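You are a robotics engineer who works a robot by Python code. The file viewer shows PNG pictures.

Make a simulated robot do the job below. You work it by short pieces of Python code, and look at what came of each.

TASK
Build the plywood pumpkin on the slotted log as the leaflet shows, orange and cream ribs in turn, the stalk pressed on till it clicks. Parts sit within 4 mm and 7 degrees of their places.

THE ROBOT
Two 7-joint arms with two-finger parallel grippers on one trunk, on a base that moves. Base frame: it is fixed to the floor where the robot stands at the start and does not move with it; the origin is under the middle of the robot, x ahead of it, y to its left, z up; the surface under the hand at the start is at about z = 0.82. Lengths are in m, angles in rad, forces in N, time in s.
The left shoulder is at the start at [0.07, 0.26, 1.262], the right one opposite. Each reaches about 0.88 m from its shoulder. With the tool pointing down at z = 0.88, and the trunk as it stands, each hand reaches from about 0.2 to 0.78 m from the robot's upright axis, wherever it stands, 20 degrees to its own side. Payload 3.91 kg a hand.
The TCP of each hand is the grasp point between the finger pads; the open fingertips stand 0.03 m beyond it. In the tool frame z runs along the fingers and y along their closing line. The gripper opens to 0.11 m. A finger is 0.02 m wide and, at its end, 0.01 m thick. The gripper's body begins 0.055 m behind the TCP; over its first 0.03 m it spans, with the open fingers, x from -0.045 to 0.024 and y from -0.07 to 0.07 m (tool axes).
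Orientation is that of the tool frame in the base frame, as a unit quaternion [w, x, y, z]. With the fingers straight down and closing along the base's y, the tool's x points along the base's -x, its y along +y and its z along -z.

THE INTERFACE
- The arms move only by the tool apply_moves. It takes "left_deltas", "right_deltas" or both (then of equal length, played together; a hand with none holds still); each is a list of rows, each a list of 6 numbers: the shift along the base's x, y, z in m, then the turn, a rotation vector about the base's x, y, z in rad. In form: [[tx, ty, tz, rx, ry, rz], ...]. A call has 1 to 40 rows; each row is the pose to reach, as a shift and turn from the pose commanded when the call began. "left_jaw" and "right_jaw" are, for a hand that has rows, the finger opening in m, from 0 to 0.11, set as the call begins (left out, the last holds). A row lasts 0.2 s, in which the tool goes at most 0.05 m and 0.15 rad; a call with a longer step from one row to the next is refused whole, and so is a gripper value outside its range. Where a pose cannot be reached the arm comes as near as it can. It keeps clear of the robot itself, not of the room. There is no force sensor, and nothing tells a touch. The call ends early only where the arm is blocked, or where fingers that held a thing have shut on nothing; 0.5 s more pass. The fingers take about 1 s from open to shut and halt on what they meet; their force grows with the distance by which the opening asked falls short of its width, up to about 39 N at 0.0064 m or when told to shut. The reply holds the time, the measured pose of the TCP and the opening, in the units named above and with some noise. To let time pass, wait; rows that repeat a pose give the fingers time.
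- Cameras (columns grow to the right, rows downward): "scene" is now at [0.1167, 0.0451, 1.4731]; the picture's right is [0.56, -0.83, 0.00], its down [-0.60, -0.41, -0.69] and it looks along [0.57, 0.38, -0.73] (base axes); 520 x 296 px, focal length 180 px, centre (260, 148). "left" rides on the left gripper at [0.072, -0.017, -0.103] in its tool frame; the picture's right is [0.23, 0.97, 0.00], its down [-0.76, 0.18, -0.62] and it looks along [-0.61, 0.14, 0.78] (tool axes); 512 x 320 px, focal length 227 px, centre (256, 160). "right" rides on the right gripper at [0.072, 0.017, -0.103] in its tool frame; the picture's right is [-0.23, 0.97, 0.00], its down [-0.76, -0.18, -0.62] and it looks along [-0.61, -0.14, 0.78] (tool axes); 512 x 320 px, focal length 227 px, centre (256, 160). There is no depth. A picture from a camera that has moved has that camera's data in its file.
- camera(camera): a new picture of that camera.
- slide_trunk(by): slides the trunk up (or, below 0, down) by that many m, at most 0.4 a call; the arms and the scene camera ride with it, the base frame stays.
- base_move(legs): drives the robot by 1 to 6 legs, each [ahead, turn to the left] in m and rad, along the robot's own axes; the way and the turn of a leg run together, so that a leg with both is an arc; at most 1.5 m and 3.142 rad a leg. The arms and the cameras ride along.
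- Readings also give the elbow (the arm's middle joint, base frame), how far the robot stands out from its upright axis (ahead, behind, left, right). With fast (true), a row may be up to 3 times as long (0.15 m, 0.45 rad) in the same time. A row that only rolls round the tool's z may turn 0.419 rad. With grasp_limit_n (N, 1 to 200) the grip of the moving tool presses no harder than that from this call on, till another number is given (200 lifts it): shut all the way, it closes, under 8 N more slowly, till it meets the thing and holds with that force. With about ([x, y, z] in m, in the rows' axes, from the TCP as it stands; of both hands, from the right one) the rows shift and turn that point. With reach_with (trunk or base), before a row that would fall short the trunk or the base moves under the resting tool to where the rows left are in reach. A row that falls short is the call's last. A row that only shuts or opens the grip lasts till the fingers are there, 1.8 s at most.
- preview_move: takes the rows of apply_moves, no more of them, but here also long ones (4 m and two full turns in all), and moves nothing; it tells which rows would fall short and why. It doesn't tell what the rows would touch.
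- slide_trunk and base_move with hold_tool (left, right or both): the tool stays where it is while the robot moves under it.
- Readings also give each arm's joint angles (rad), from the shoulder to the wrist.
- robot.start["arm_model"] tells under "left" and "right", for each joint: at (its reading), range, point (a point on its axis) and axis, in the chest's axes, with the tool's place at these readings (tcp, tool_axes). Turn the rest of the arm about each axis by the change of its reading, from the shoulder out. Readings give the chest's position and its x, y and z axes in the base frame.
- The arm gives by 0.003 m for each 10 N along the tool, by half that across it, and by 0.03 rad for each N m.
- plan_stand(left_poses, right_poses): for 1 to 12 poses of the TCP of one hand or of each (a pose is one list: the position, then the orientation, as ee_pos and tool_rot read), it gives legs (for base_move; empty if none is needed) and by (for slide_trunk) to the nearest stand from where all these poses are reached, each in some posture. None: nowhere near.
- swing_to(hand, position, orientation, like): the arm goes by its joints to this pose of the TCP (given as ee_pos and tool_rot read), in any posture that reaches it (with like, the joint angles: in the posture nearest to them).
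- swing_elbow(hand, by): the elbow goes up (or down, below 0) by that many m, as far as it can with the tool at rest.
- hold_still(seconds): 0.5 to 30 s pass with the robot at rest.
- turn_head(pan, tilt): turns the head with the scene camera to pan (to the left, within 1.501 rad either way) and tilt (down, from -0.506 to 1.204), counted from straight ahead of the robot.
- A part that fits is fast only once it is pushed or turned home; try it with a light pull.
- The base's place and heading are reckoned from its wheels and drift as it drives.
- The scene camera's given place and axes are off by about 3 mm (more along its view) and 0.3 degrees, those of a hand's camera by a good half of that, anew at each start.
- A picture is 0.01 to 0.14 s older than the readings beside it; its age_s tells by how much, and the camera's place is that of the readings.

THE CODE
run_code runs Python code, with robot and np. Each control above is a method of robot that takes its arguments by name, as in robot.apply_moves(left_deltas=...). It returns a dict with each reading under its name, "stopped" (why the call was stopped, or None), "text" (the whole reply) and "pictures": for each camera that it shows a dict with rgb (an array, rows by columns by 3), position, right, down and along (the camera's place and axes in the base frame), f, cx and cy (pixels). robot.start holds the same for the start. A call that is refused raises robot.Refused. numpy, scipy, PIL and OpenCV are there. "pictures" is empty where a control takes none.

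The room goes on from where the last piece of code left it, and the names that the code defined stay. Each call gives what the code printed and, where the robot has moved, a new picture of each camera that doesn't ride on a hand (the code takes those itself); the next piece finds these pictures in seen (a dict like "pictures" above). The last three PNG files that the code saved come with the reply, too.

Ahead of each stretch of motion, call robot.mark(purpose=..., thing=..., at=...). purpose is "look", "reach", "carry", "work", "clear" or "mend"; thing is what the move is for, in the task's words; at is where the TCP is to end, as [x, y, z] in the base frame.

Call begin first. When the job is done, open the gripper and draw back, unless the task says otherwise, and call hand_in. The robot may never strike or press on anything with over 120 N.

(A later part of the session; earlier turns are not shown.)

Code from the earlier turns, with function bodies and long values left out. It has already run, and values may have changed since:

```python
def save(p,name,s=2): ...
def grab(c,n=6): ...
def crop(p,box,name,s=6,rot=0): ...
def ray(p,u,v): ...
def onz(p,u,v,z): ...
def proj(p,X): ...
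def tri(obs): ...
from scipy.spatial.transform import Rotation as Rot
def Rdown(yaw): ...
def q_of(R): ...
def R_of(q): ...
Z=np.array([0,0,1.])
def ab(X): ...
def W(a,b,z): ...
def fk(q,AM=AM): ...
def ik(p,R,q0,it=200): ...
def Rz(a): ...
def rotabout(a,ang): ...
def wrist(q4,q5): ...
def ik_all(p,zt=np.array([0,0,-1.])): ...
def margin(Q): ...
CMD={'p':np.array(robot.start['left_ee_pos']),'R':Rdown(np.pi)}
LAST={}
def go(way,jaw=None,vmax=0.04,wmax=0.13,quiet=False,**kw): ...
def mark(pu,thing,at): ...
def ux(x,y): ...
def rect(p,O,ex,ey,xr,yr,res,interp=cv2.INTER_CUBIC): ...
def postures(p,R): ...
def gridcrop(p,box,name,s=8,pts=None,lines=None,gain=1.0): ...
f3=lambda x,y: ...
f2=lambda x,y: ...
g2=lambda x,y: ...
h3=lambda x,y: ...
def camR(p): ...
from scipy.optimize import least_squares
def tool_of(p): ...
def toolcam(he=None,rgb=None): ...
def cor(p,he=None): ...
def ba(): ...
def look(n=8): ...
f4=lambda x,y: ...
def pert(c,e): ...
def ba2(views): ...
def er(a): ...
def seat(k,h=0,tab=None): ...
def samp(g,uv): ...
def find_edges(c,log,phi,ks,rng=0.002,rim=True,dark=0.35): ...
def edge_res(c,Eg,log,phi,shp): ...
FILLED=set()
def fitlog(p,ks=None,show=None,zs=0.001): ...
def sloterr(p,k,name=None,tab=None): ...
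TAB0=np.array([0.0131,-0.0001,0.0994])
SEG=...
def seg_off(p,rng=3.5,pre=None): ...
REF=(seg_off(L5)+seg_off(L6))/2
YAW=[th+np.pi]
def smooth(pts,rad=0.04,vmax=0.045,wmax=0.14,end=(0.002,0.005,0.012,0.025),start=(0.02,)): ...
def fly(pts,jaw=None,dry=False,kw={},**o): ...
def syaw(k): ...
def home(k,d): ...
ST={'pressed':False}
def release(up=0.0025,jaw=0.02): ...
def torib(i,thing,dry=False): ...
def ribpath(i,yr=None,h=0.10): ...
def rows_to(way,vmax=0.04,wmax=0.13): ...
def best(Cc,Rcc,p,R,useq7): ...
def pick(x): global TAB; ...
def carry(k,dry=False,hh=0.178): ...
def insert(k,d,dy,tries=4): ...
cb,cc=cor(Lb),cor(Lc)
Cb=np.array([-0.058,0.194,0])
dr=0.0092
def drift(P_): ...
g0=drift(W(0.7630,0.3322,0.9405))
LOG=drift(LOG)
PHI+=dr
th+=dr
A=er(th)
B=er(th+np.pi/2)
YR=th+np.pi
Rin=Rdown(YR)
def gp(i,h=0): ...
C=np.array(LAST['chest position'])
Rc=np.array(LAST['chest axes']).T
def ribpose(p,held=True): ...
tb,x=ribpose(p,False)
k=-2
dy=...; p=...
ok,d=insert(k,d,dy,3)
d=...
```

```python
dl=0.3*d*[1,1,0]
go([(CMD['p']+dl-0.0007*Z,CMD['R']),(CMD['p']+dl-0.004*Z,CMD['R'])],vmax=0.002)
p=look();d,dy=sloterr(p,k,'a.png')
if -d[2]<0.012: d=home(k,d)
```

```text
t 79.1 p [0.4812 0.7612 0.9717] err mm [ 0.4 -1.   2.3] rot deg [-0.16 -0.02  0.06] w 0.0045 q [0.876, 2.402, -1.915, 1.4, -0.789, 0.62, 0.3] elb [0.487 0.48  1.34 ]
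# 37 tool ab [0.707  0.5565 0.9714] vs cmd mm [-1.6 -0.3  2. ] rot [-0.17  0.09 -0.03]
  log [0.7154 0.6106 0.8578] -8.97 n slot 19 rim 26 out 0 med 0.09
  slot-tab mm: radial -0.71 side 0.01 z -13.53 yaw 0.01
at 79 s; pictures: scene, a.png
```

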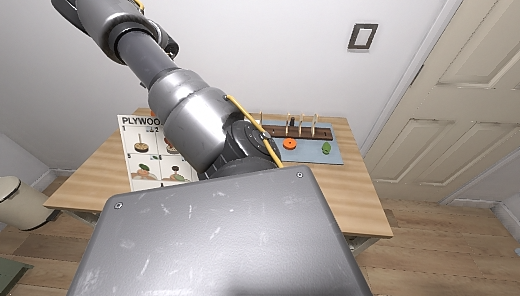

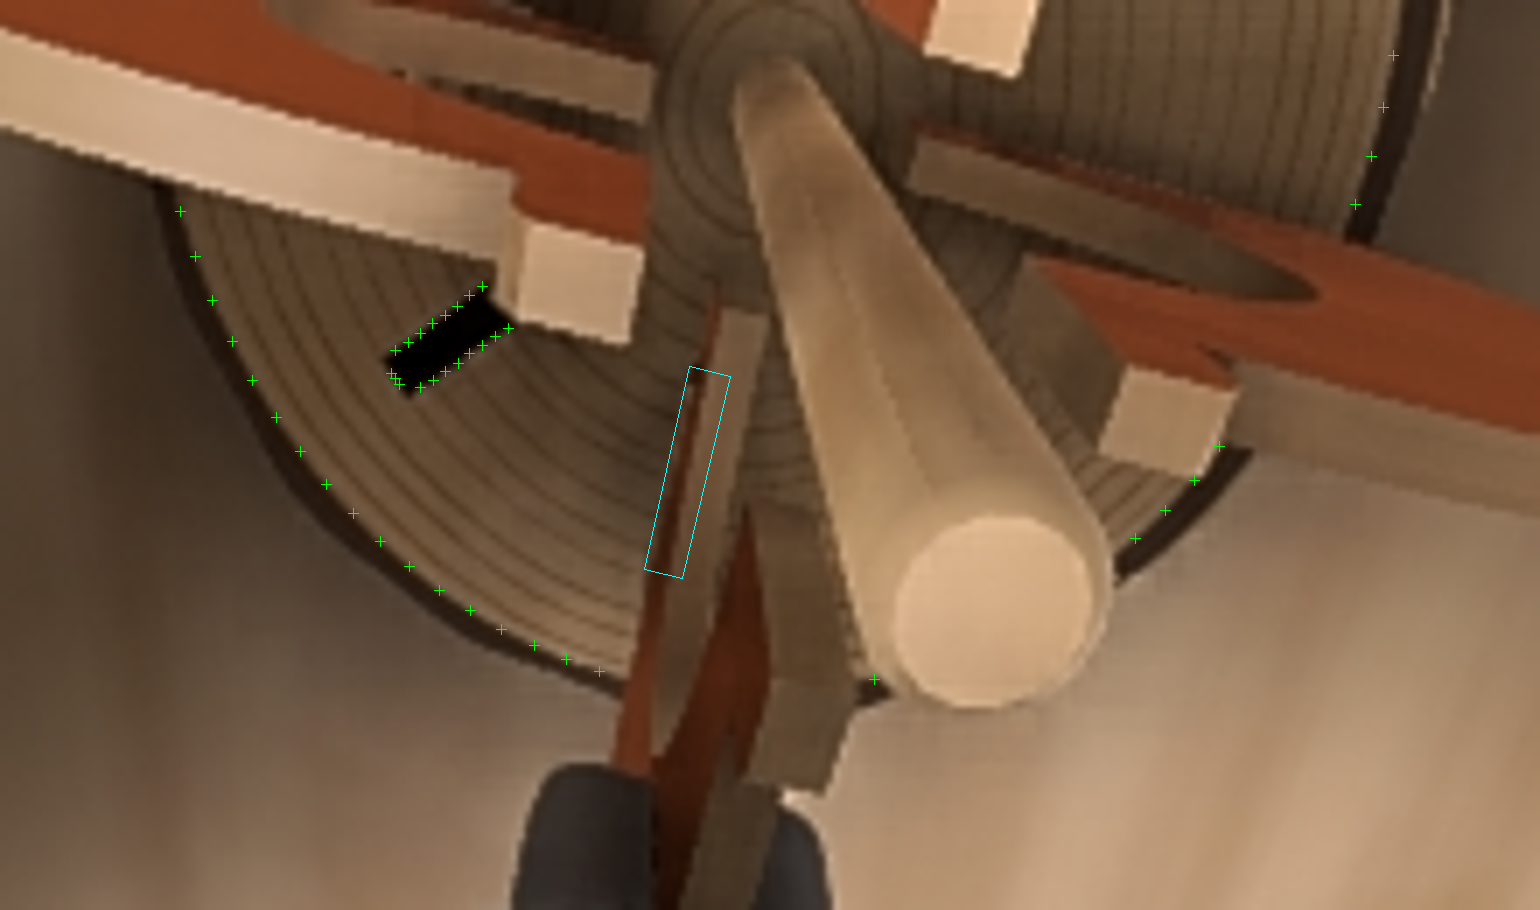

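```python
a_=PHI+k*np.pi/4
go([(CMD['p']-0.0014*er(a_)+0.0005*Z,CMD['R']),(CMD['p']-0.0014*er(a_)-0.0005*Z,CMD['R'])],vmax=0.002)
p=look();d,dy=sloterr(p,k,'a.png')
if -d[2]<0.012: d=home(k,d)
```

```text
t 79.7 p [0.481  0.7617 0.9717] err mm [ 0.4 -1.9  2.8] rot deg [-0.4  -0.12 -0.1 ] w 0.0045 q [0.88, 2.402, -1.916, 1.396, -0.787, 0.623, 0.297] elb [0.486 0.48  1.339]
# 38 tool ab [0.7083 0.5554 0.9712] vs cmd mm [-0.6 -2.8  2.3] rot [-0.39  0.05  0.19]
  log [0.7164 0.6088 0.8574] -8.85 n slot 14 rim 26 out 4 med 0.101
  slot-tab mm: radial -0.44 side -0.10 z -13.73 yaw -0.10
at 80 s; pictures: scene, a.png
```

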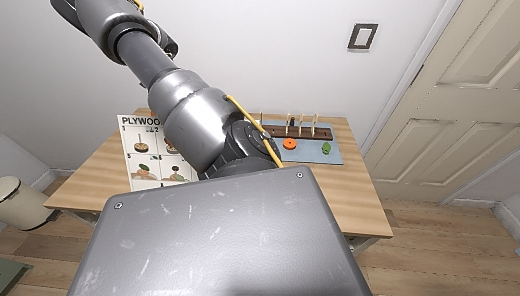

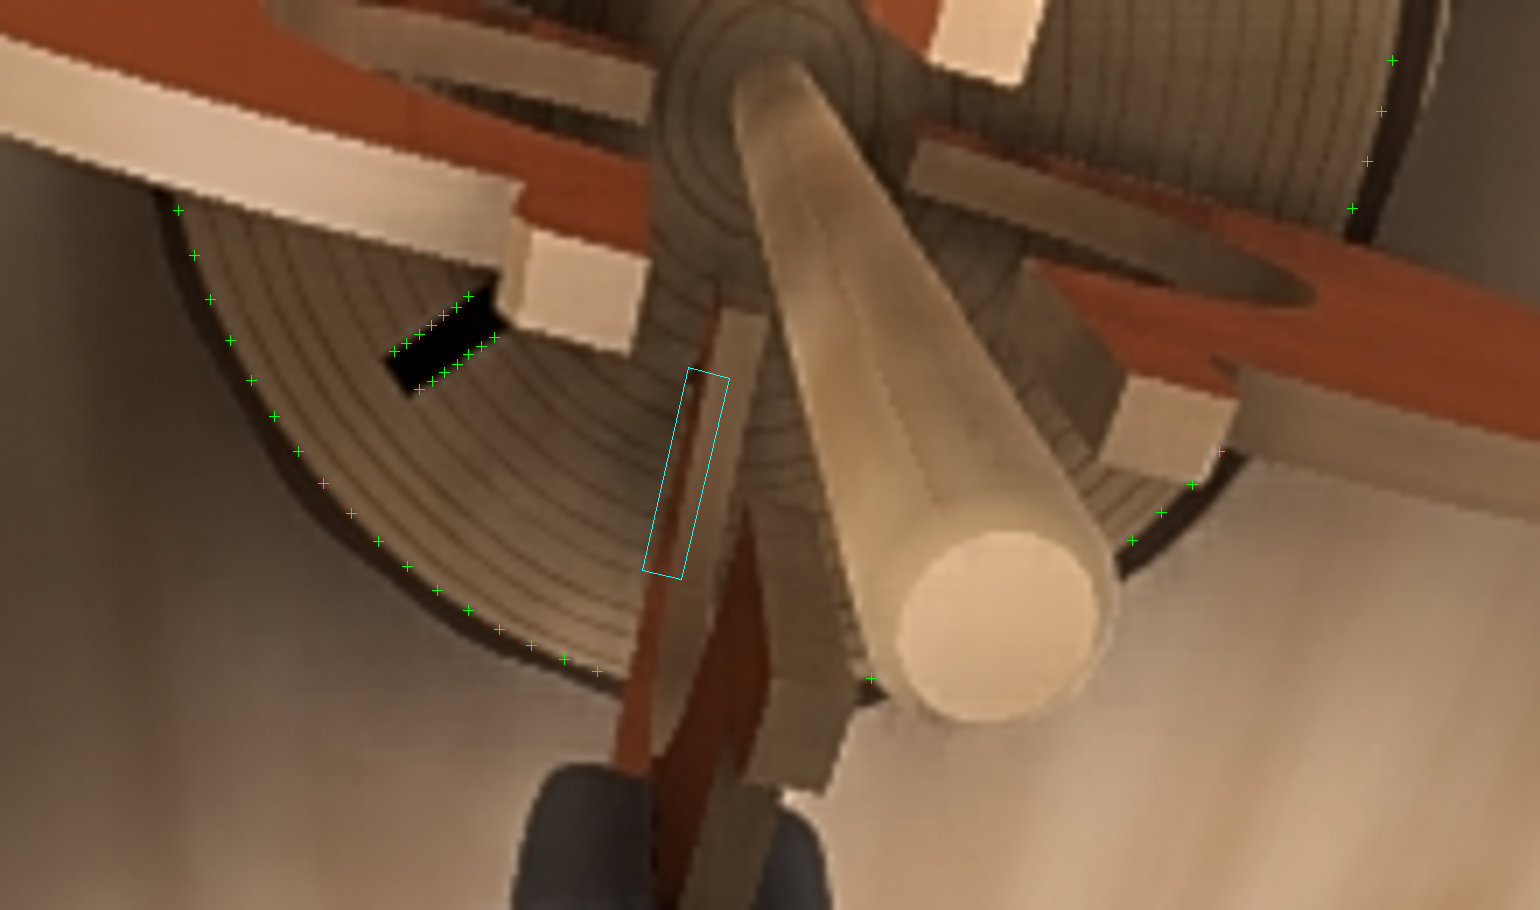

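```python
mark('mend','orange rib',seat(k)[0])
o=0.0004*er(a_)
go([(CMD['p']+o+0.0024*Z,CMD['R']),(CMD['p']+o+0.002*Z,CMD['R']),(CMD['p']+o-0.0005*Z,CMD['R'])],vmax=0.0026)
p=look();d,dy=sloterr(p,k,'a.png')
if -d[2]<0.012:
    mark('carry','orange rib',seat(k)[0]);d=home(k,d)
```

```text
t 80.6 p [0.4818 0.7635 0.9682] err mm [ 1.1  0.3 -0.2] rot deg [-0.07 -0.09 -0.1 ] w 0.0045 q [0.883, 2.4, -1.922, 1.398, -0.785, 0.614, 0.298] elb [0.49  0.482 1.337]
# 39 tool ab [0.7079 0.5575 0.9684] vs cmd mm [-0.9 -0.3  0. ] rot [-0.14 -0.03 -0.07]
  log [0.7157 0.6099 0.8578] -8.97 n slot 16 rim 25 out 1 med 0.079
  slot-tab mm: radial 1.05 side -0.60 z -10.54 yaw 0.05
t 81.5 p [0.4801 0.7625 0.9596] err mm [-0.6 -0.7  4.8] rot deg [ 0.05 -0.48  0.06] w 0.0045 q [0.909, 2.393, -1.939, 1.401, -0.773, 0.586, 0.304] elb [0.487 0.486 1.331]
# 40 tool ab [0.7074 0.5548 0.9585] vs cmd mm [-1.4 -2.9  3.7] rot [ 0.12 -0.55  0.1 ]
  log [0.7159 0.6078 0.858 ] -8.92 n slot 16 rim 24 out 3 med 0.102
  slot-tab mm: radial 1.06 side -0.73 z -0.52 yaw -0.08
at 81 s; pictures: scene, a.png
```

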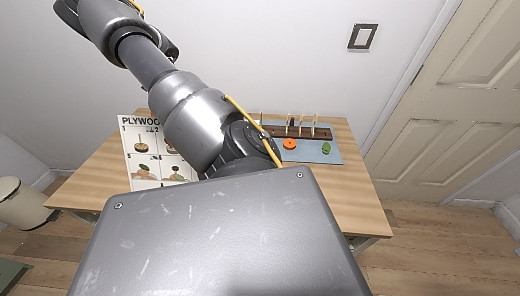

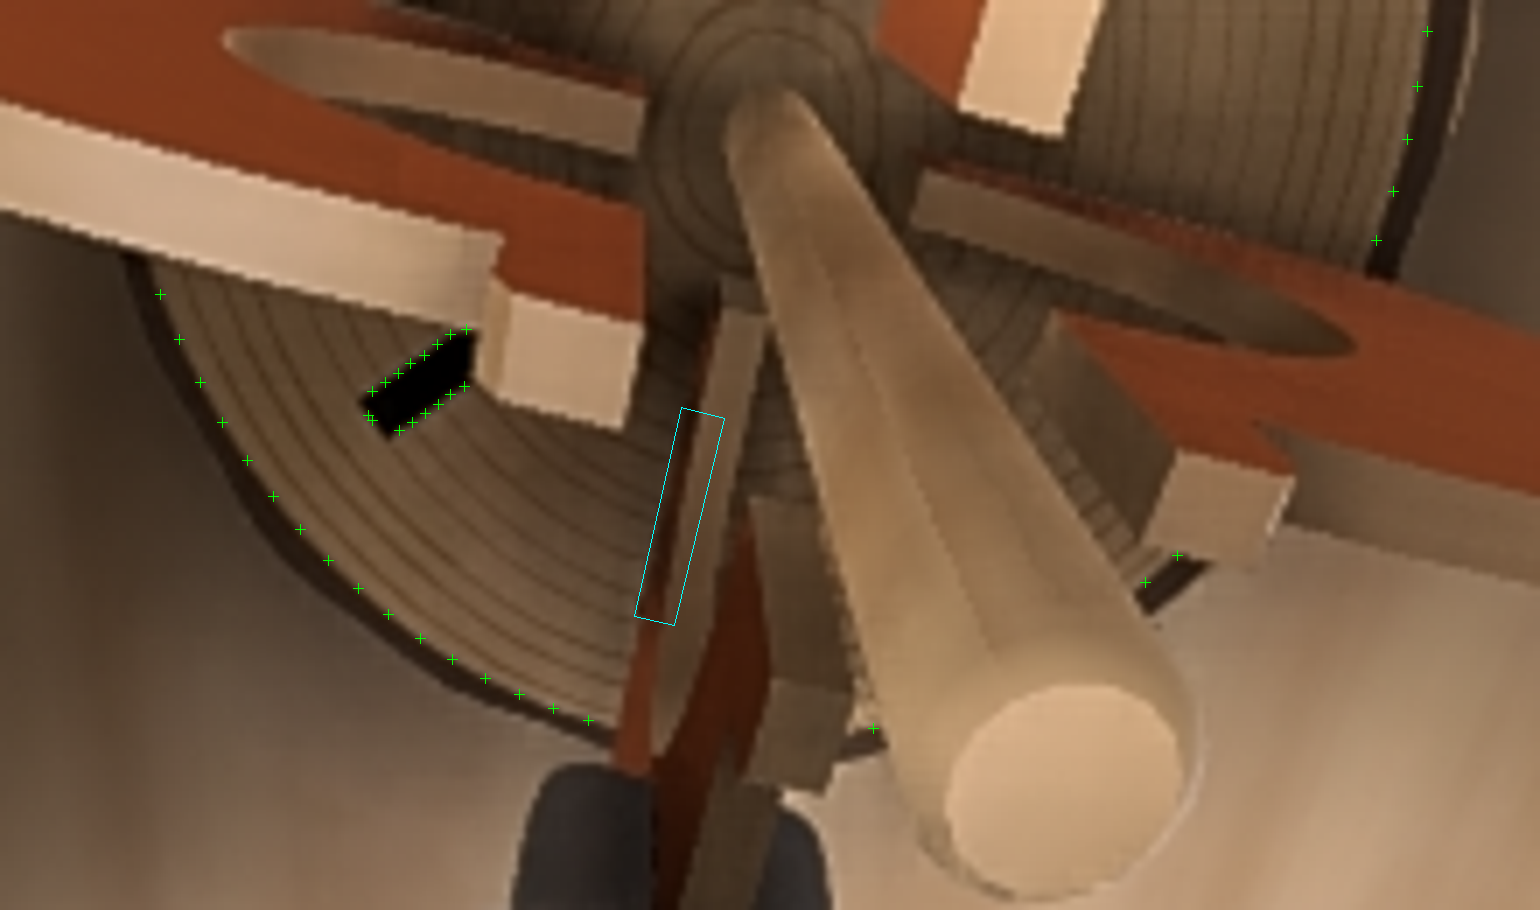

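```python
FILLED.add(6);TAB0=np.array([0.0128,-0.00015,0.099]);LOG=W(0.7159,0.6097,0.8584)
release(0.004)
def torib(i,thing):
    p0=CMD['p'].copy();p0[2]=1.085
    ST['thing']=thing;mark('reach',thing,gp(i)[0])
    pts=[(p0,YAW[0])]+([(W(0.765,0.42,1.07),YR)] if YAW[0]>YR else [])+[(gp(i,0.105)[0],YR),(gp(i)[0],YR)]
    if fly(pts,end=(0.004,0.012,0.025),wmax=0.148):
        p=look();gridcrop(p,(100,0,420,200),'b.png',3);return ribpose(p,False)[1]
x=torib(6,'cream rib')
```

```text
t 82.3 p [0.4805 0.7629 0.9595] err mm [-0.2 -0.3  0.7] rot deg [0.   0.   0.06] w 0.0204 q [0.904, 2.391, -1.937, 1.398, -0.778, 0.595, 0.302] elb [0.49  0.485 1.334]
21 rows: every row is in reach
t 86.8 p [0.7305 0.2285 0.9406] err mm [ 1.1 -1.6  0.1] rot deg [ 0.    0.   -0.14] w 0.0204 q [-0.778, 1.998, 0.342, 1.396, -1.141, 0.379, 3.005] elb [0.644 0.168 1.279]
# 41 tool ab [ 0.7644 -0.0311  0.9413] vs cmd mm [ 0.  -3.2  0.8] rot [-0.11  0.17 -0.03]
  rib vs ref [-1.63  1.05  0.38 -1.32 -0.36] res px [ 0.  -0.   0.  -0.1  0.2 -0.  -0.  -0.   0.1  0.  -0.2] tab [11.14  1.03 99.38]
at 87 s; pictures: scene, b.png
```

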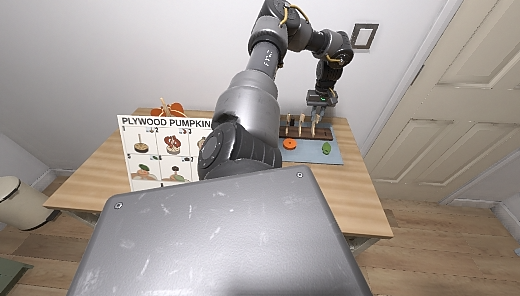

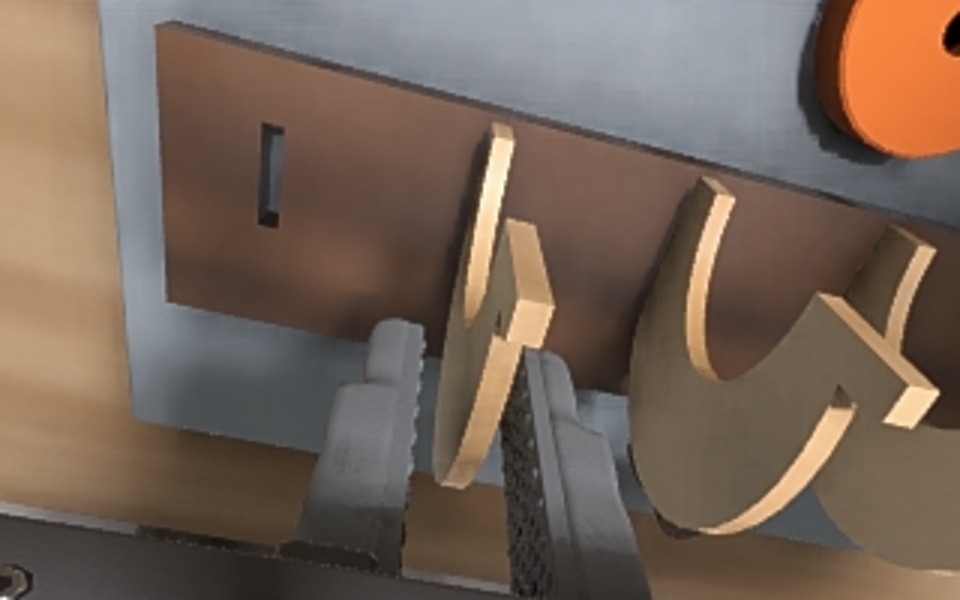

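```python
def fly(pts,jaw=None,dry=False,kw={},split=None,**o):
    way=smooth(pts,**o);rows=rows_to(way,0.0499,0.1499);n=len(rows)
    pr=rows if n<=40 else [rows[i] for i in np.unique(np.linspace(0,n-1,40).round().astype(int))]
    tx=robot.preview_move(left_deltas=pr)['text'];print(n,'rows:',tx)
    if dry or not tx.startswith('every row'): return False
    if n>40:
        m=max(n-40,min(40,n-8)) if split is None else split
        r=go(way[:m],jaw,0.0499,0.1499,**kw)
        if r['stopped'] is None: r=go(way[m:],None,0.0499,0.1499)
    else: r=go(way,jaw,0.0499,0.1499,**kw)
    y=np.arctan2(CMD['R'][1,0],CMD['R'][0,0]);YAW[0]=pts[-1][1]+(y-pts[-1][1]+np.pi)%(2*np.pi)-np.pi
    return r['stopped'] is None
def carry(k,dry=False,hh=0.188):
    p0=CMD['p'].copy();p1=p0+0.03*Z;p2=p0.copy();p2[2]=1.10
    pts=[(p1,YAW[0]),(p2,YAW[0])]+([(W(0.77,0.42,1.13),YR)] if syaw(k)>YR else [])+[(seat(k,hh)[0]+0.005*er(PHI+k*np.pi/4),syaw(k)),(seat(k,0.018)[0],syaw(k))]
    if not dry: mark('carry',ST['thing'],seat(k)[0])
    return fly(pts,dry=dry,start=(0.008,0.014,0.025),rad=0.03,wmax=0.148)
import inspect
p=pick(x)
k=-5
if carry(k):
    p=look();ribpose(p);d,dy=sloterr(p,k,'a.png')
```

```text
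t 87.6 p [0.7286 0.2287 0.9406] err mm [-0.6 -2.2  0.1] rot deg [ 0.    0.   -0.14] w 0.0045 q [-0.777, 1.998, 0.34, 1.396, -1.141, 0.377, 3.005] elb [0.644 0.168 1.282]
# 42 tool ab [ 0.7644 -0.0297  0.9396] vs cmd mm [ 0.  -2.7 -0.9] rot [-0.01  0.03 -0.07]
  rib vs ref [-2.   -0.05  0.87  0.07  1.74] res px [-0.1 -0.   0.1 -0.   0.   0.  -0.1 -0.  -0.1 -0.2 -0.1] tab [10.97 -0.21 99.84]
40 rows: every row is in reach
t 96.2 p [0.425  0.8436 0.976 ] err mm [-0.9 -0.7 -0.2] rot deg [-0.11  0.03 -0.09] w 0.0044 q [0.99, 2.398, -2.108, 1.105, -0.827, 0.771, -2.33] elb [0.48  0.502 1.314]
# 43 tool ab [0.6835 0.6505 0.9761] vs cmd mm [-0.9 -2.  -0.1] rot [ 0.09  0.02 -0.15]
  rib vs ref [-3.07 -0.01  1.21  8.89 -9.5 ] res px [ 0.3  0.   1.  -0.1  0.5 -0.5 -0.4  0.4  0.1 -0.  -0.1] tab [  8.79  -1.04 100.32]
  log [0.7162 0.609  0.8589] -9.11 n slot 22 rim 33 out 1 med 0.064
  slot-tab mm: radial 0.26 side -1.83 z -17.34 yaw -0.01
at 96 s; pictures: scene, a.png
```

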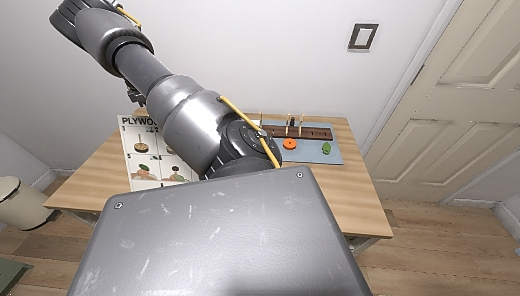

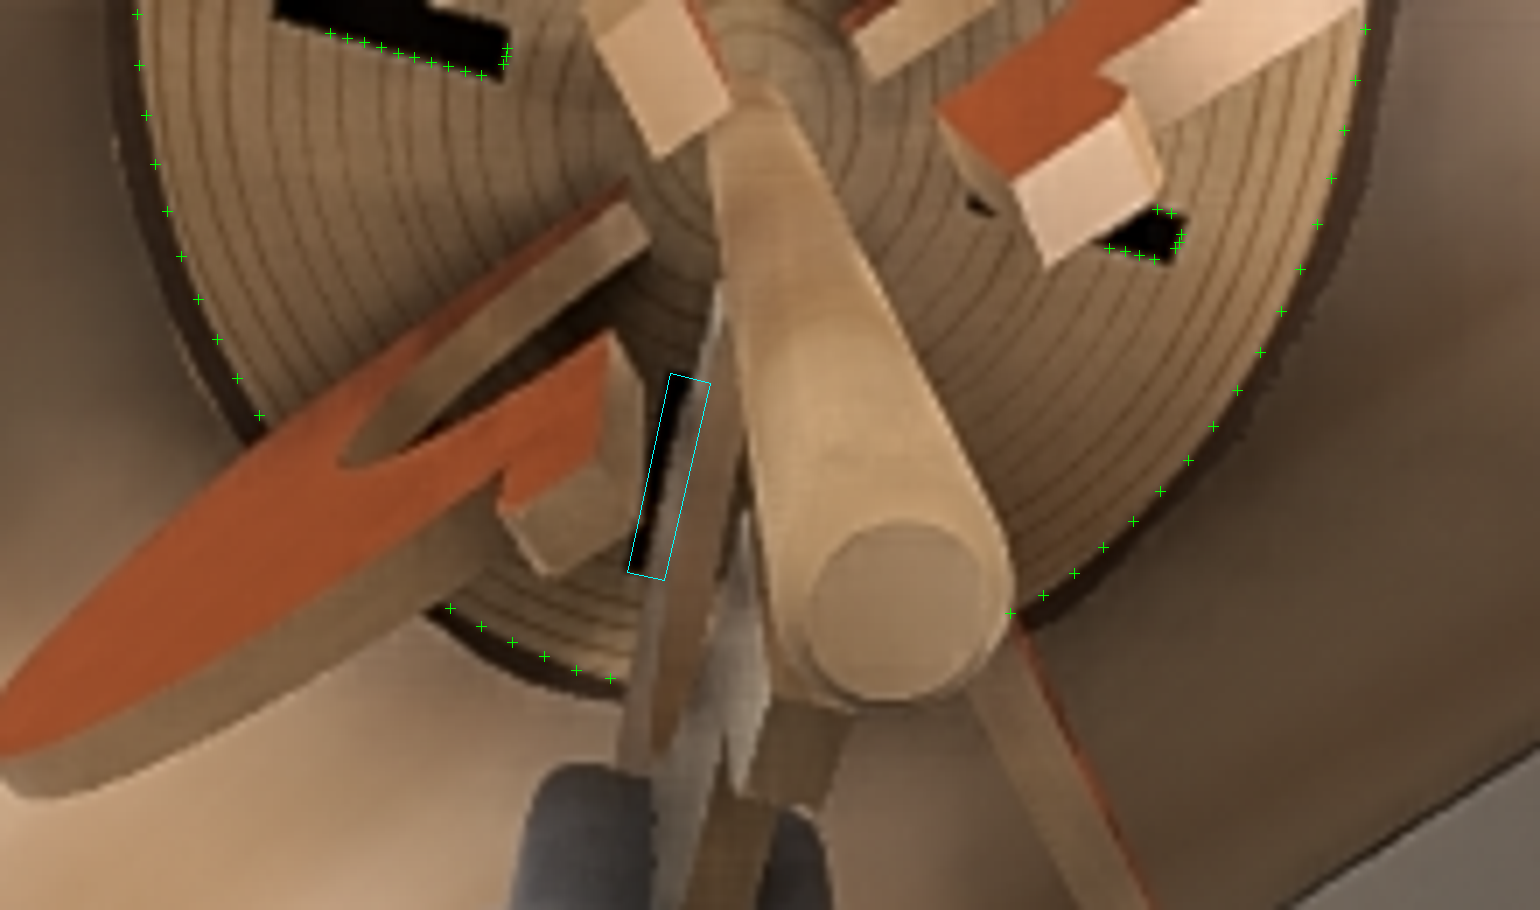

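```python
def insert(k,d,dy,tries=3):
    a=PHI+k*np.pi/4
    for i in range(tries):
        h=-d[2];rad,side=d@er(a),d@er(a+np.pi/2);dl=d*[1,1,0];n=np.linalg.norm(dl);P_,R_=CMD['p'].copy(),CMD['R']
        if h<0.0116: return True,d
        if ST['pressed']:
            mark('mend',ST['thing'],seat(k)[0])
            go([(P_+0.7*dl+0.0034*Z,R_),(P_+0.7*dl+0.003*Z,R_),(P_+0.7*dl,R_)],vmax=0.004,quiet=True)
            mark('carry',ST['thing'],seat(k)[0])
        elif (abs(side)<0.0006 and abs(rad)<0.0007) or (h<0.0157 and n<0.0013):
            go([(P_+0.55*dl-0.001*Z,R_),(P_+0.55*dl+(0.010-h)*Z,R_)],vmax=0.0025,quiet=True); ST['pressed']=True
        else:
            ry=0.5*dy if abs(dy)>0.009 else 0;YAW[0]+=ry
            go([(P_+dl*max(0.55,1-0.0006/n)+min(-0.0003,0.015-h)*Z,Rz(ry)@R_)],vmax=0.002,quiet=True)
        p=look();d,dy=sloterr(p,k,'a.png')
    return -d[2]<0.0116,d
ST['pressed']=False
ok,d=insert(k,d,dy,3);print(ok)
if ok: d=home(k,d)
```

```text
# 44 tool ab [0.6855 0.6535 0.9733] vs cmd mm [ 0.1  0.1 -0.6] rot [ 0.19  0.07 -0.27]
  log [0.7164 0.6112 0.8578] -9.01 n slot 23 rim 30 out 3 med 0.079
  slot-tab mm: radial 0.38 side 0.07 z -15.64 yaw 0.21
# 45 tool ab [0.6846 0.6528 0.9684] vs cmd mm [-0.6 -0.8  0.2] rot [ 0.19 -0.14 -0.3 ]
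  log [0.7162 0.6102 0.859 ] -9.08 n slot 22 rim 30 out 2 med 0.075
  slot-tab mm: radial -0.02 side -0.06 z -9.52 yaw 0.17
True
t 98.9 p [0.4263 0.8457 0.9582] err mm [-0.   0.2  2.5] rot deg [ 0.08 -0.14 -0.2 ] w 0.0044 q [1.031, 2.379, -2.145, 1.086, -0.808, 0.754, -2.328] elb [0.486 0.503 1.301]
# 46 tool ab [0.686  0.6533 0.9584] vs cmd mm [ 0.8 -0.3  2.6] rot [ 0.05 -0.29 -0.37]
  log [0.7172 0.6105 0.8586] -9.08 n slot 21 rim 28 out 0 med 0.067
  slot-tab mm: radial 0.39 side 0.48 z 0.09 yaw 0.23
at 99 s; pictures: scene, a.png
```

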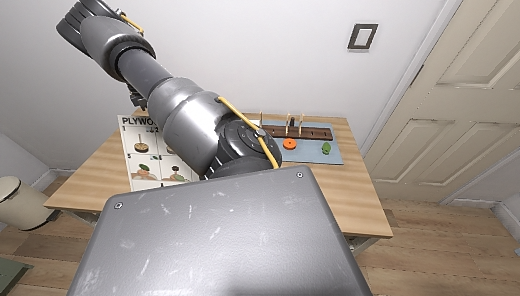

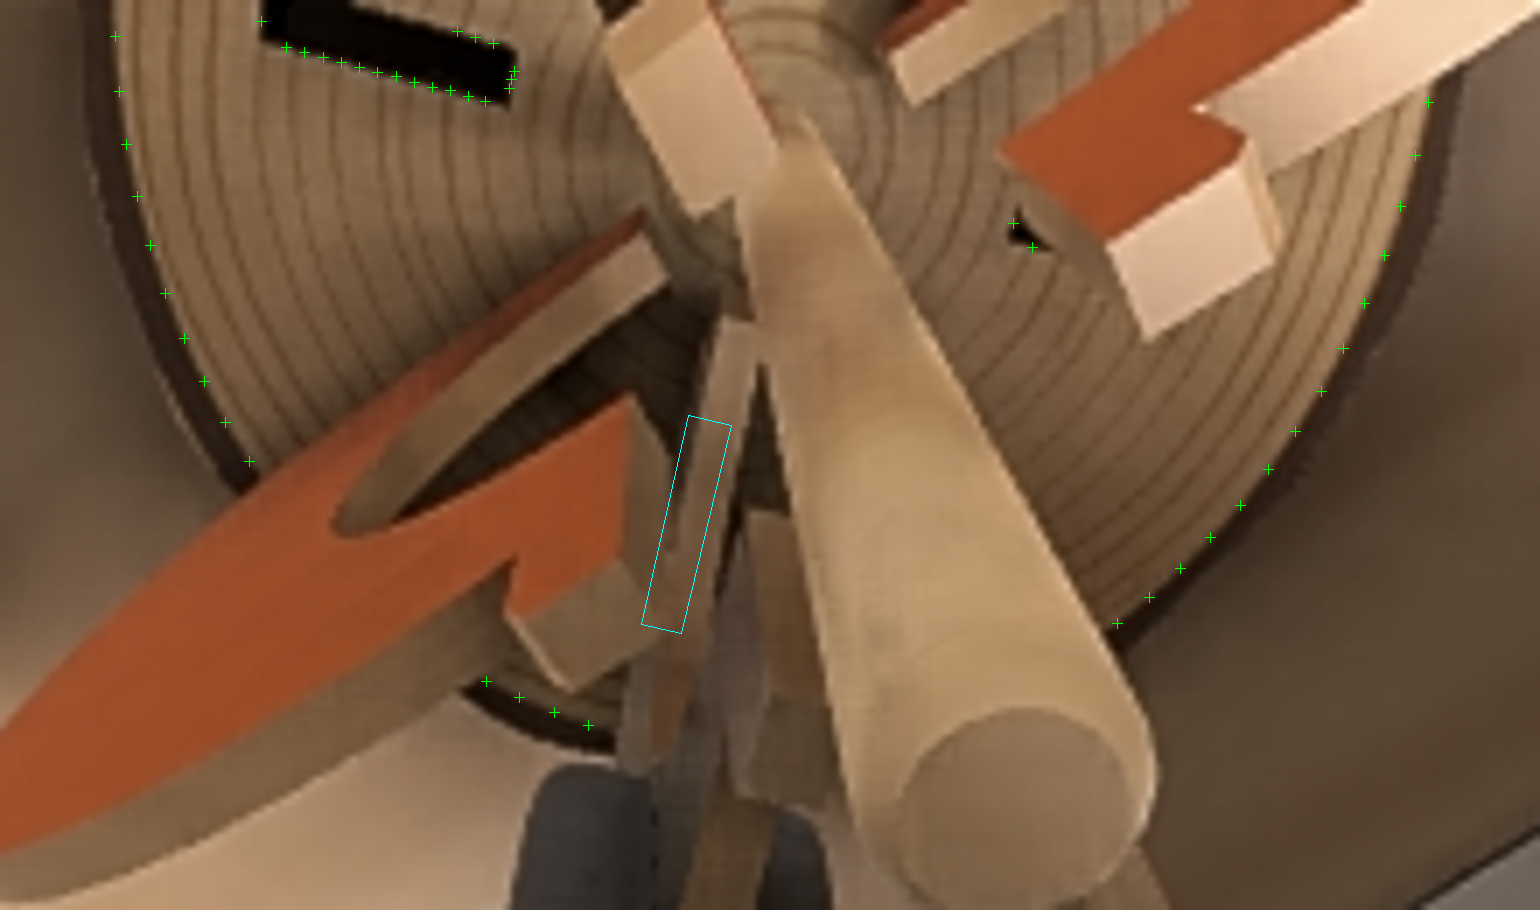

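```python
FILLED.add(3);g0=g0+0.0007*B+0.0008*A;LOG=W(0.7162,0.6102,0.8586)
release(0.003)
x=torib(5,'cream rib')
```

```text
t 99.6 p [0.4267 0.8457 0.9579] err mm [ 0.4  0.2 -0.8] rot deg [ 0.08 -0.14 -0.2 ] w 0.0192 q [1.03, 2.382, -2.142, 1.091, -0.808, 0.75, -2.327] elb [0.483 0.501 1.301]
35 rows: every row is in reach
t 106.9 p [0.7107 0.287  0.9393] err mm [ 0.9 -0.6 -1.2] rot deg [ 0.11  0.02 -0.14] w 0.0192 q [-0.454, 1.929, 0.005, 1.524, -1.114, 0.34, 2.978] elb [0.645 0.222 1.29 ]
# 47 tool ab [0.7662 0.03   0.9376] vs cmd mm [ 1.  -2.8 -2.9] rot [ 0.18 -0.07 -0.14]
  rib vs ref [-0.06  0.33 -1.35  3.44  2.68] res px [-0.1 -0.   0.1 -0.2  0.1  0.   0.  -0.  -0.  -0.  -0.2] tab [13.   -0.17 97.62]
at 107 s; pictures: scene, b.png
```

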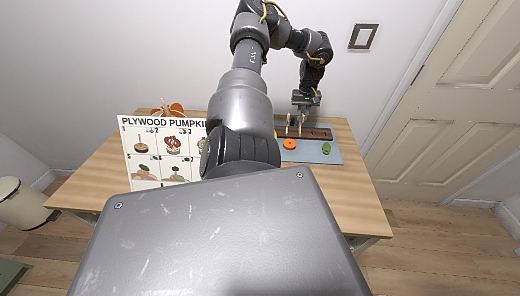

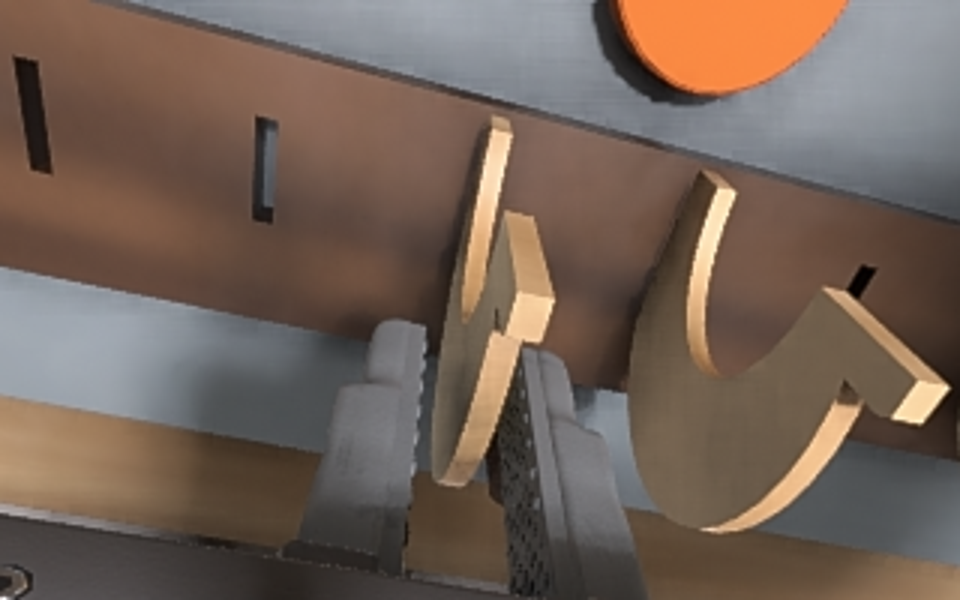

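```python
p=pick(x)
k=-3
if carry(k):
    p=look();d,dy=sloterr(p,k,'a.png')
```

```text
t 107.6 p [0.7101 0.2861 0.9394] err mm [ 0.4 -1.7 -1.1] rot deg [ 0.11  0.02 -0.14] w 0.0045 q [-0.447, 1.927, 0.003, 1.525, -1.117, 0.34, 2.976] elb [0.643 0.227 1.286]
# 48 tool ab [0.7654 0.0316 0.9388] vs cmd mm [ 0.2 -1.5 -1.7] rot [ 0.05 -0.04 -0.1 ]
  rib vs ref [-0.93 -0.05 -0.17  1.08  2.38] res px [-0.  -0.   0.1 -0.1  0.1  0.  -0.2  0.1  0.  -0.  -0.1] tab [12.11 -0.31 98.8 ]
29 rows: left hand would fall short: row 20, 21, 22, 23 (row 20: joint 2, 5 at its end (1 is at the shoulder); short by 0.033 m and 0.14 rad; another posture of the arm reaches the last pose; with reach_with the robot looks for a place from which the rows are in reach)
at 108 s; pictures: scene
```

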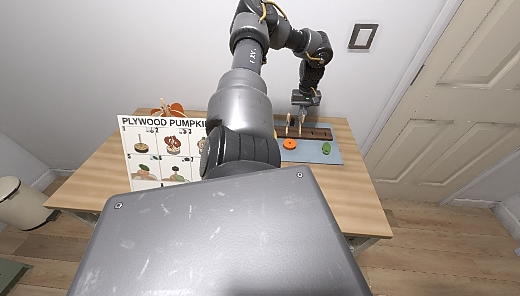

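```python
for hh in (0.165,0.15,0.14):
    if carry(k,dry=True,hh=hh): break
else: hh=None
print(hh)
if hh and carry(k,hh=hh):
    p=look();d,dy=sloterr(p,k,'a.png')
```

```text
29 rows: left hand would fall short: row 21, 22, 23 (row 21: joint 2, 5 at its end (1 is at the shoulder); short by 0.021 m and 0.105 rad; another posture of the arm reaches the last pose; with reach_with the robot looks for a place from which the rows are in reach)
28 rows: left hand would fall short: row 21, 22 (row 21: joint 2, 5 at its end (1 is at the shoulder); short by 0.022 m and 0.105 rad; another posture of the arm reaches the last pose; with reach_with the robot looks for a place from which the rows are in reach)
28 rows: left hand would fall short: row 22 (row 22: joint 2, 5 at its end (1 is at the shoulder); short by 0.032 m and 0.14 rad; another posture of the arm reaches the last pose; with reach_with the robot looks for a place from which the rows are in reach)
None
at 108 s; pictures: scene
```

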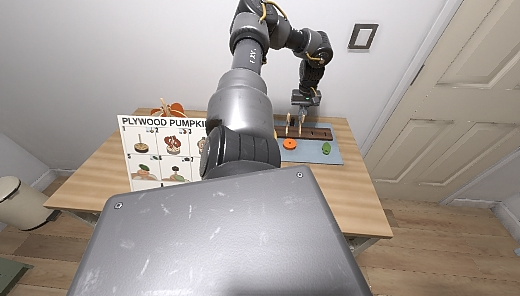

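```python
TT=[(gp(i,h)[0],Rin,True) for i in (2,4) for h in (0,0.15)]+[(seat(k_,h)[0],None,False) for k_ in (-3,-1,1) for h in (0,0.16)]+[(LOG+0.22*Z,None,False),(W(0.83,0.06,0.88),None,False),(W(0.66,-0.08,0.86),None,False),(W(0.675,0.08,0.86),None,False),(W(0.66,0.26,0.86),None,False)]
for dz in (0,0.03,0.06,0.08,0.12):
    print(dz,np.round([best(C+dz*Z,Rc,*t) for t in TT],2))
for via in [(0.74,0.50,1.09),(0.72,0.56,1.11),(0.76,0.55,1.11)]:
    p0=CMD['p'].copy();p2=p0.copy();p2[2]=1.10
    fly([(p0+0.03*Z,YAW[0]),(p2,YAW[0]),(W(*via),syaw(k)+0.3),(seat(k,0.15)[0],syaw(k)),(seat(k,0.018)[0],syaw(k))],dry=True,start=(0.008,0.014,0.025),rad=0.03,wmax=0.148)
```

```text
0 [0.31 0.3  0.16 0.17 0.24 0.14 0.35 0.24 0.27 0.35 0.22 0.38 0.22 0.58 0.46]
0.03 [0.31 0.31 0.16 0.16 0.25 0.17 0.37 0.27 0.19 0.37 0.24 0.25 0.12 0.62 0.51]
0.06 [0.33 0.3  0.18 0.15 0.26 0.19 0.38 0.29 0.09 0.37 0.25 0.11 0.02 0.61 0.56]
0.08 [ 0.35  0.3   0.21  0.15  0.26  0.2   0.38  0.3   0.01  0.36  0.26  0.01 -1.    0.42  0.58]
0.12 [ 0.38  0.3   0.19  0.15  0.24  0.23  0.38  0.33 -1.    0.33  0.29 -1.   -1.    0.08  0.65]
29 rows: every row is in reach
28 rows: every row is in reach
28 rows: every row is in reach
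at 108 s; pictures: scene
```

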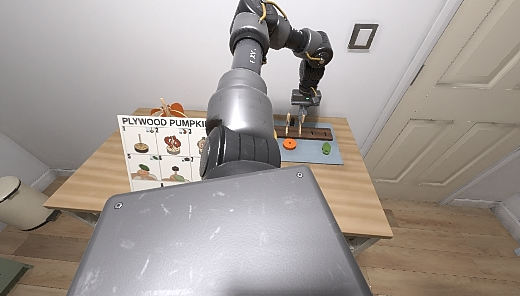

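```python
def dowelgap(pts,**o):
    g=[]
    for p_,R_ in smooth(pts,**o):
        if p_[2]-0.112<1.025: g.append(min(np.linalg.norm((p_+R_[:,0]*s-LOG)[:2]) for s in np.linspace(-0.04,0.041,20)))
    return np.round(np.array(g)[-14:]*1000,1)
def carry2(k,via,hh=0.15,dyaw=0.3):
    p0=CMD['p'].copy();p2=p0.copy();p2[2]=1.10;o=dict(start=(0.008,0.014,0.025),rad=0.03,wmax=0.148)
    pts=[(p0+0.03*Z,YAW[0]),(p2,YAW[0]),(W(*via),syaw(k)+dyaw),(seat(k,hh)[0]+0.006*er(PHI+k*np.pi/4),syaw(k)),(seat(k,0.018)[0],syaw(k))]
    g=dowelgap(pts,**o);print(g);assert g.min()>12.5
    mark('carry',ST['thing'],seat(k)[0]);return fly(pts,**o)
if carry2(k,(0.74,0.50,1.105)):
    p=look();d,dy=sloterr(p,k,'a.png')
```

```text
[217.  188.1 160.5 134.4 110.   83.5  47.2  19.7  17.2  15.3  14.1  13.6  13.4  13.3]
29 rows: every row is in reach
t 113.9 p [0.439  0.7687 0.9748] err mm [-0.7 -1.4 -0.6] rot deg [0.1  0.31 0.05] w 0.0045 q [0.616, 2.391, -2.206, 1.536, -0.182, 0.674, -0.215] elb [0.498 0.441 1.385]
# 49 tool ab [0.6728 0.575  0.9741] vs cmd mm [ 0.3 -3.  -1.3] rot [0.14 0.16 0.04]
  log [0.7175 0.6084 0.8581] -8.44 n slot 20 rim 30 out 4 med 0.091
  slot-tab mm: radial -1.62 side 0.32 z -17.24 yaw 0.47
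at 114 s; pictures: scene, a.png
```

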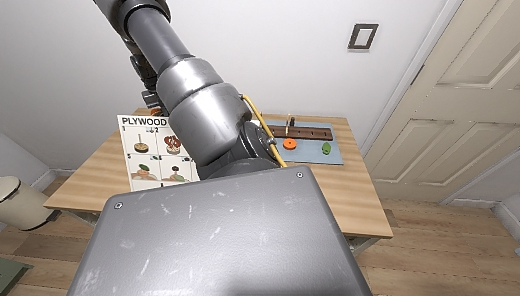

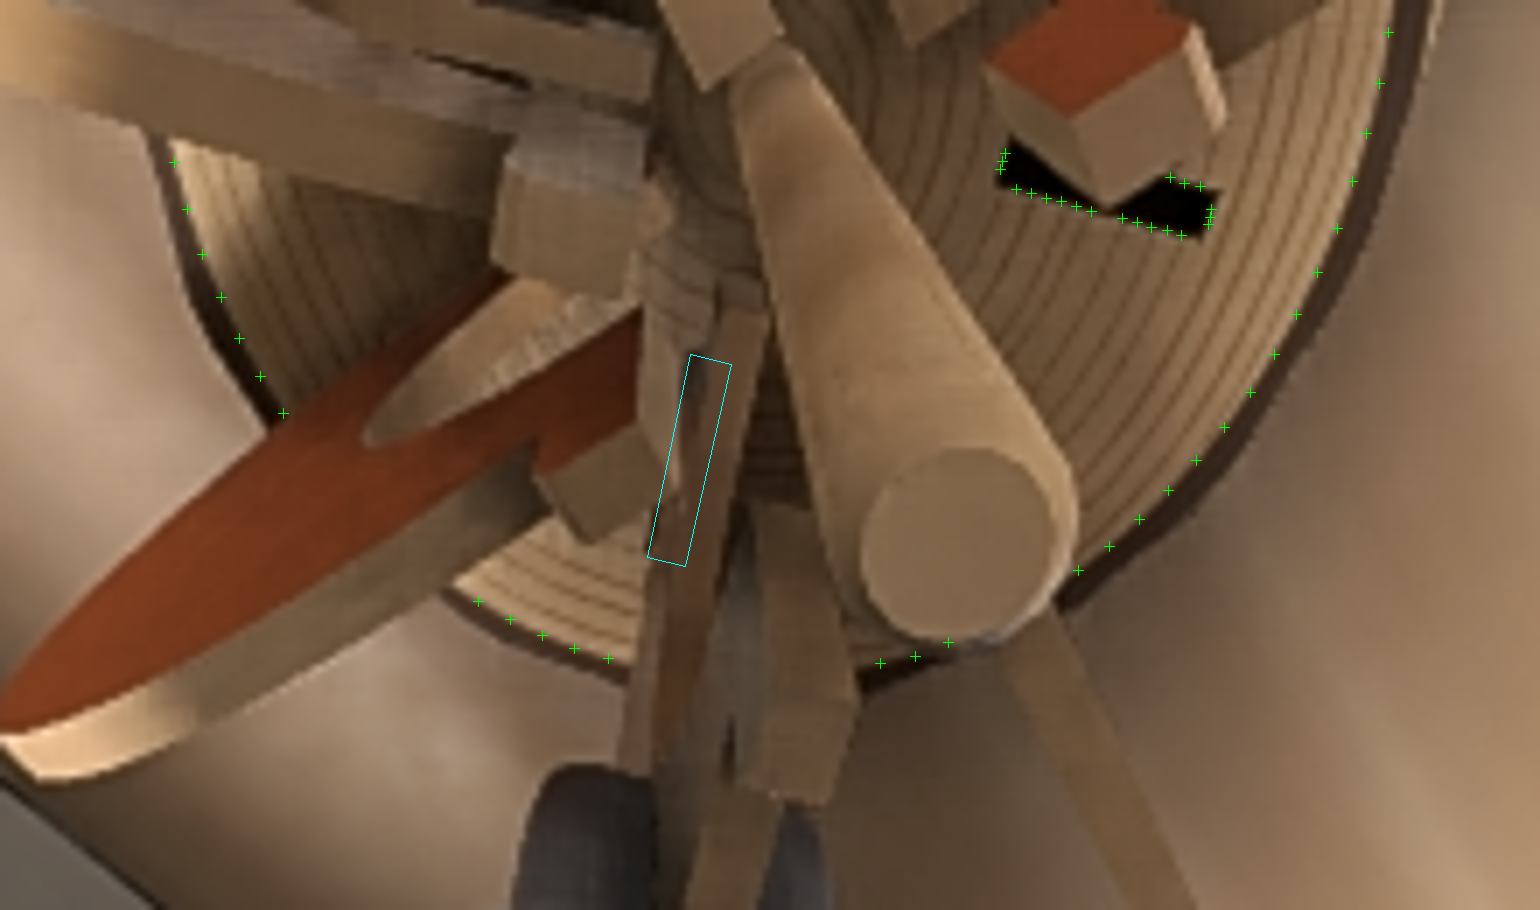

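```python
ST['pressed']=False
ok,d=insert(k,d,dy,3);print(ok)
if ok: d=home(k,d)
```

```text
# 50 tool ab [0.6727 0.5784 0.9717] vs cmd mm [-0.7 -0.1 -1.5] rot [0.26 0.3  0.04]
  log [0.716  0.6111 0.8576] -8.64 n slot 15 rim 27 out 1 med 0.074
  slot-tab mm: radial -0.07 side 0.20 z -15.32 yaw 0.27
# 51 tool ab [0.6736 0.5785 0.9678] vs cmd mm [ 0.1  0.1 -0. ] rot [ 0.06  0.1  -0.01]
  log [0.7167 0.611  0.8589] -8.8 n slot 12 rim 25 out 1 med 0.078
  slot-tab mm: radial 0.18 side -0.33 z -10.09 yaw 0.16
True
t 117.0 p [0.4408 0.7714 0.9587] err mm [0.3 0.6 4. ] rot deg [-0.1  -0.05  0.15] w 0.0045 q [0.661, 2.367, -2.236, 1.518, -0.178, 0.653, -0.218] elb [0.503 0.449 1.374]
# 52 tool ab [0.673  0.5764 0.9573] vs cmd mm [-0.5 -2.   2.5] rot [-0.08 -0.14  0.11]
  log [0.7165 0.6089 0.8587] -8.77 n slot 7 rim 24 out 2 med 0.073
  slot-tab mm: radial 0.13 side -0.42 z 0.27 yaw 0.08
at 117 s; pictures: scene, a.png
```

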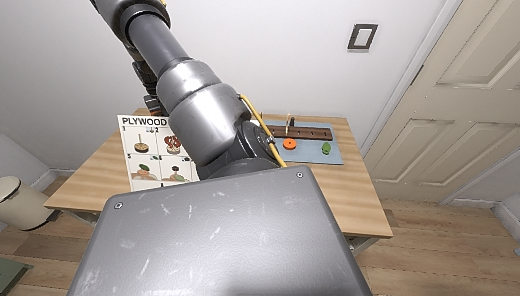

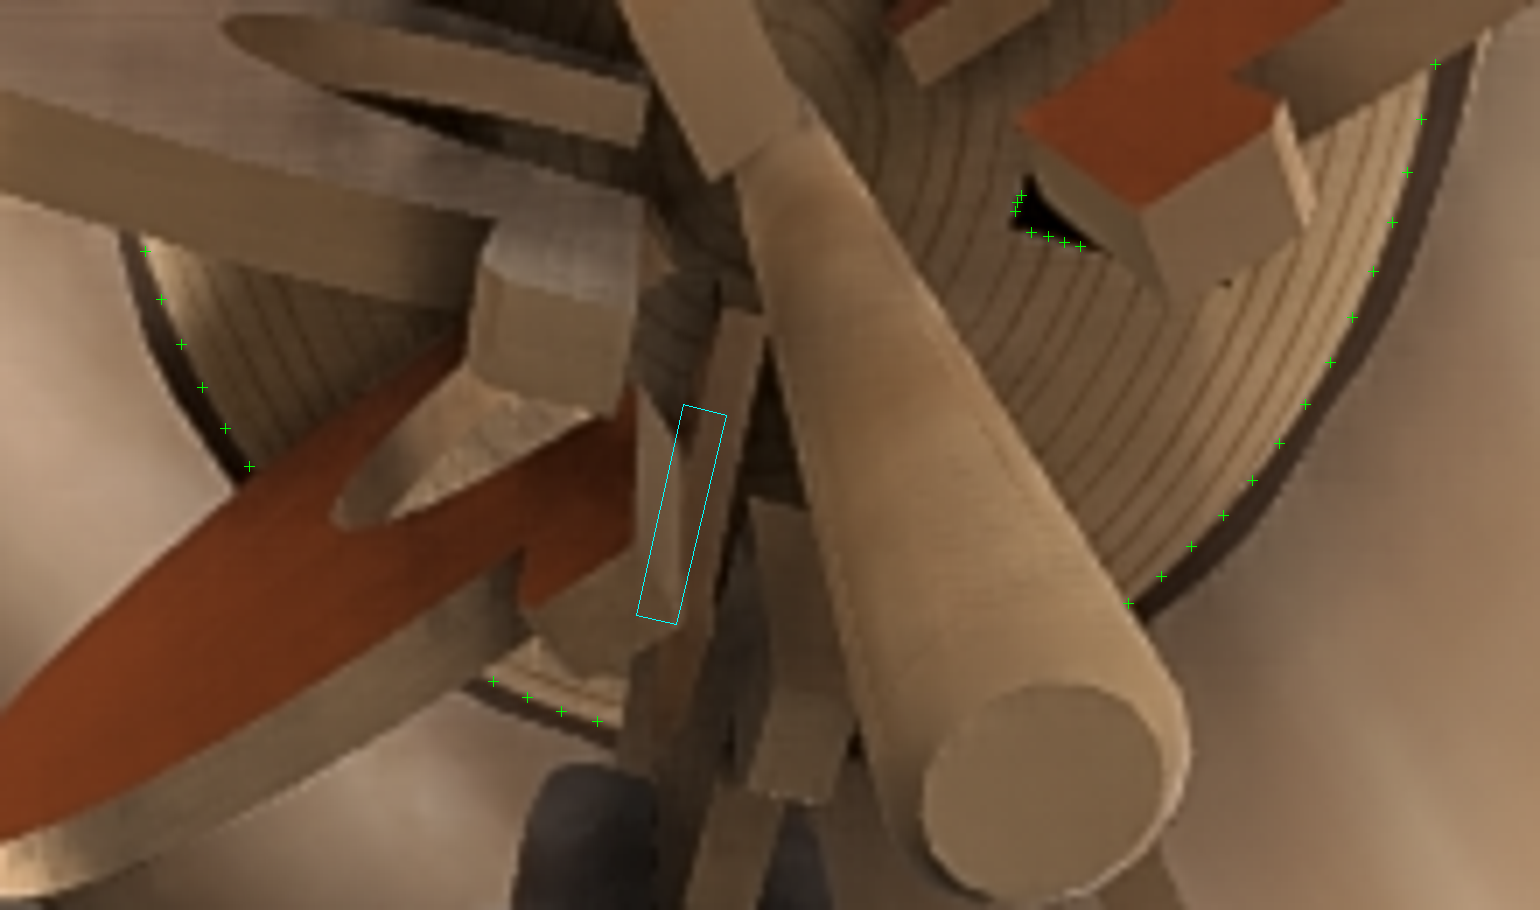

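```python
FILLED.add(5);LOG=W(0.7165,0.6105,0.8586)
release(0.003)
x=torib(4,'cream rib')
```

```text
t 117.9 p [0.4409 0.7714 0.9586] err mm [0.4 0.6 0.9] rot deg [-0.1  -0.05  0.15] w 0.0205 q [0.658, 2.368, -2.234, 1.522, -0.178, 0.651, -0.218] elb [0.503 0.449 1.373]
25 rows: every row is in reach
t 123.3 p [0.6886 0.3438 0.9408] err mm [-1.1 -0.3  0.3] rot deg [ 0.02 -0.11 -0.37] w 0.0205 q [-0.141, 2.004, -0.48, 1.648, -0.909, 0.382, 2.991] elb [0.625 0.256 1.322]
# 53 tool ab [0.7638 0.0903 0.9402] vs cmd mm [-1.3 -2.5 -0.3] rot [-0.09 -0.06 -0.31]
  rib vs ref [-1.14 -0.26  0.32 -0.13  1.54] res px [ 0.1 -0.1  0.1 -0.   0.1  0.  -0.  -0.   0.1 -0.  -0.1] tab [11.81 -0.4  99.3 ]
at 123 s; pictures: scene, b.png
```

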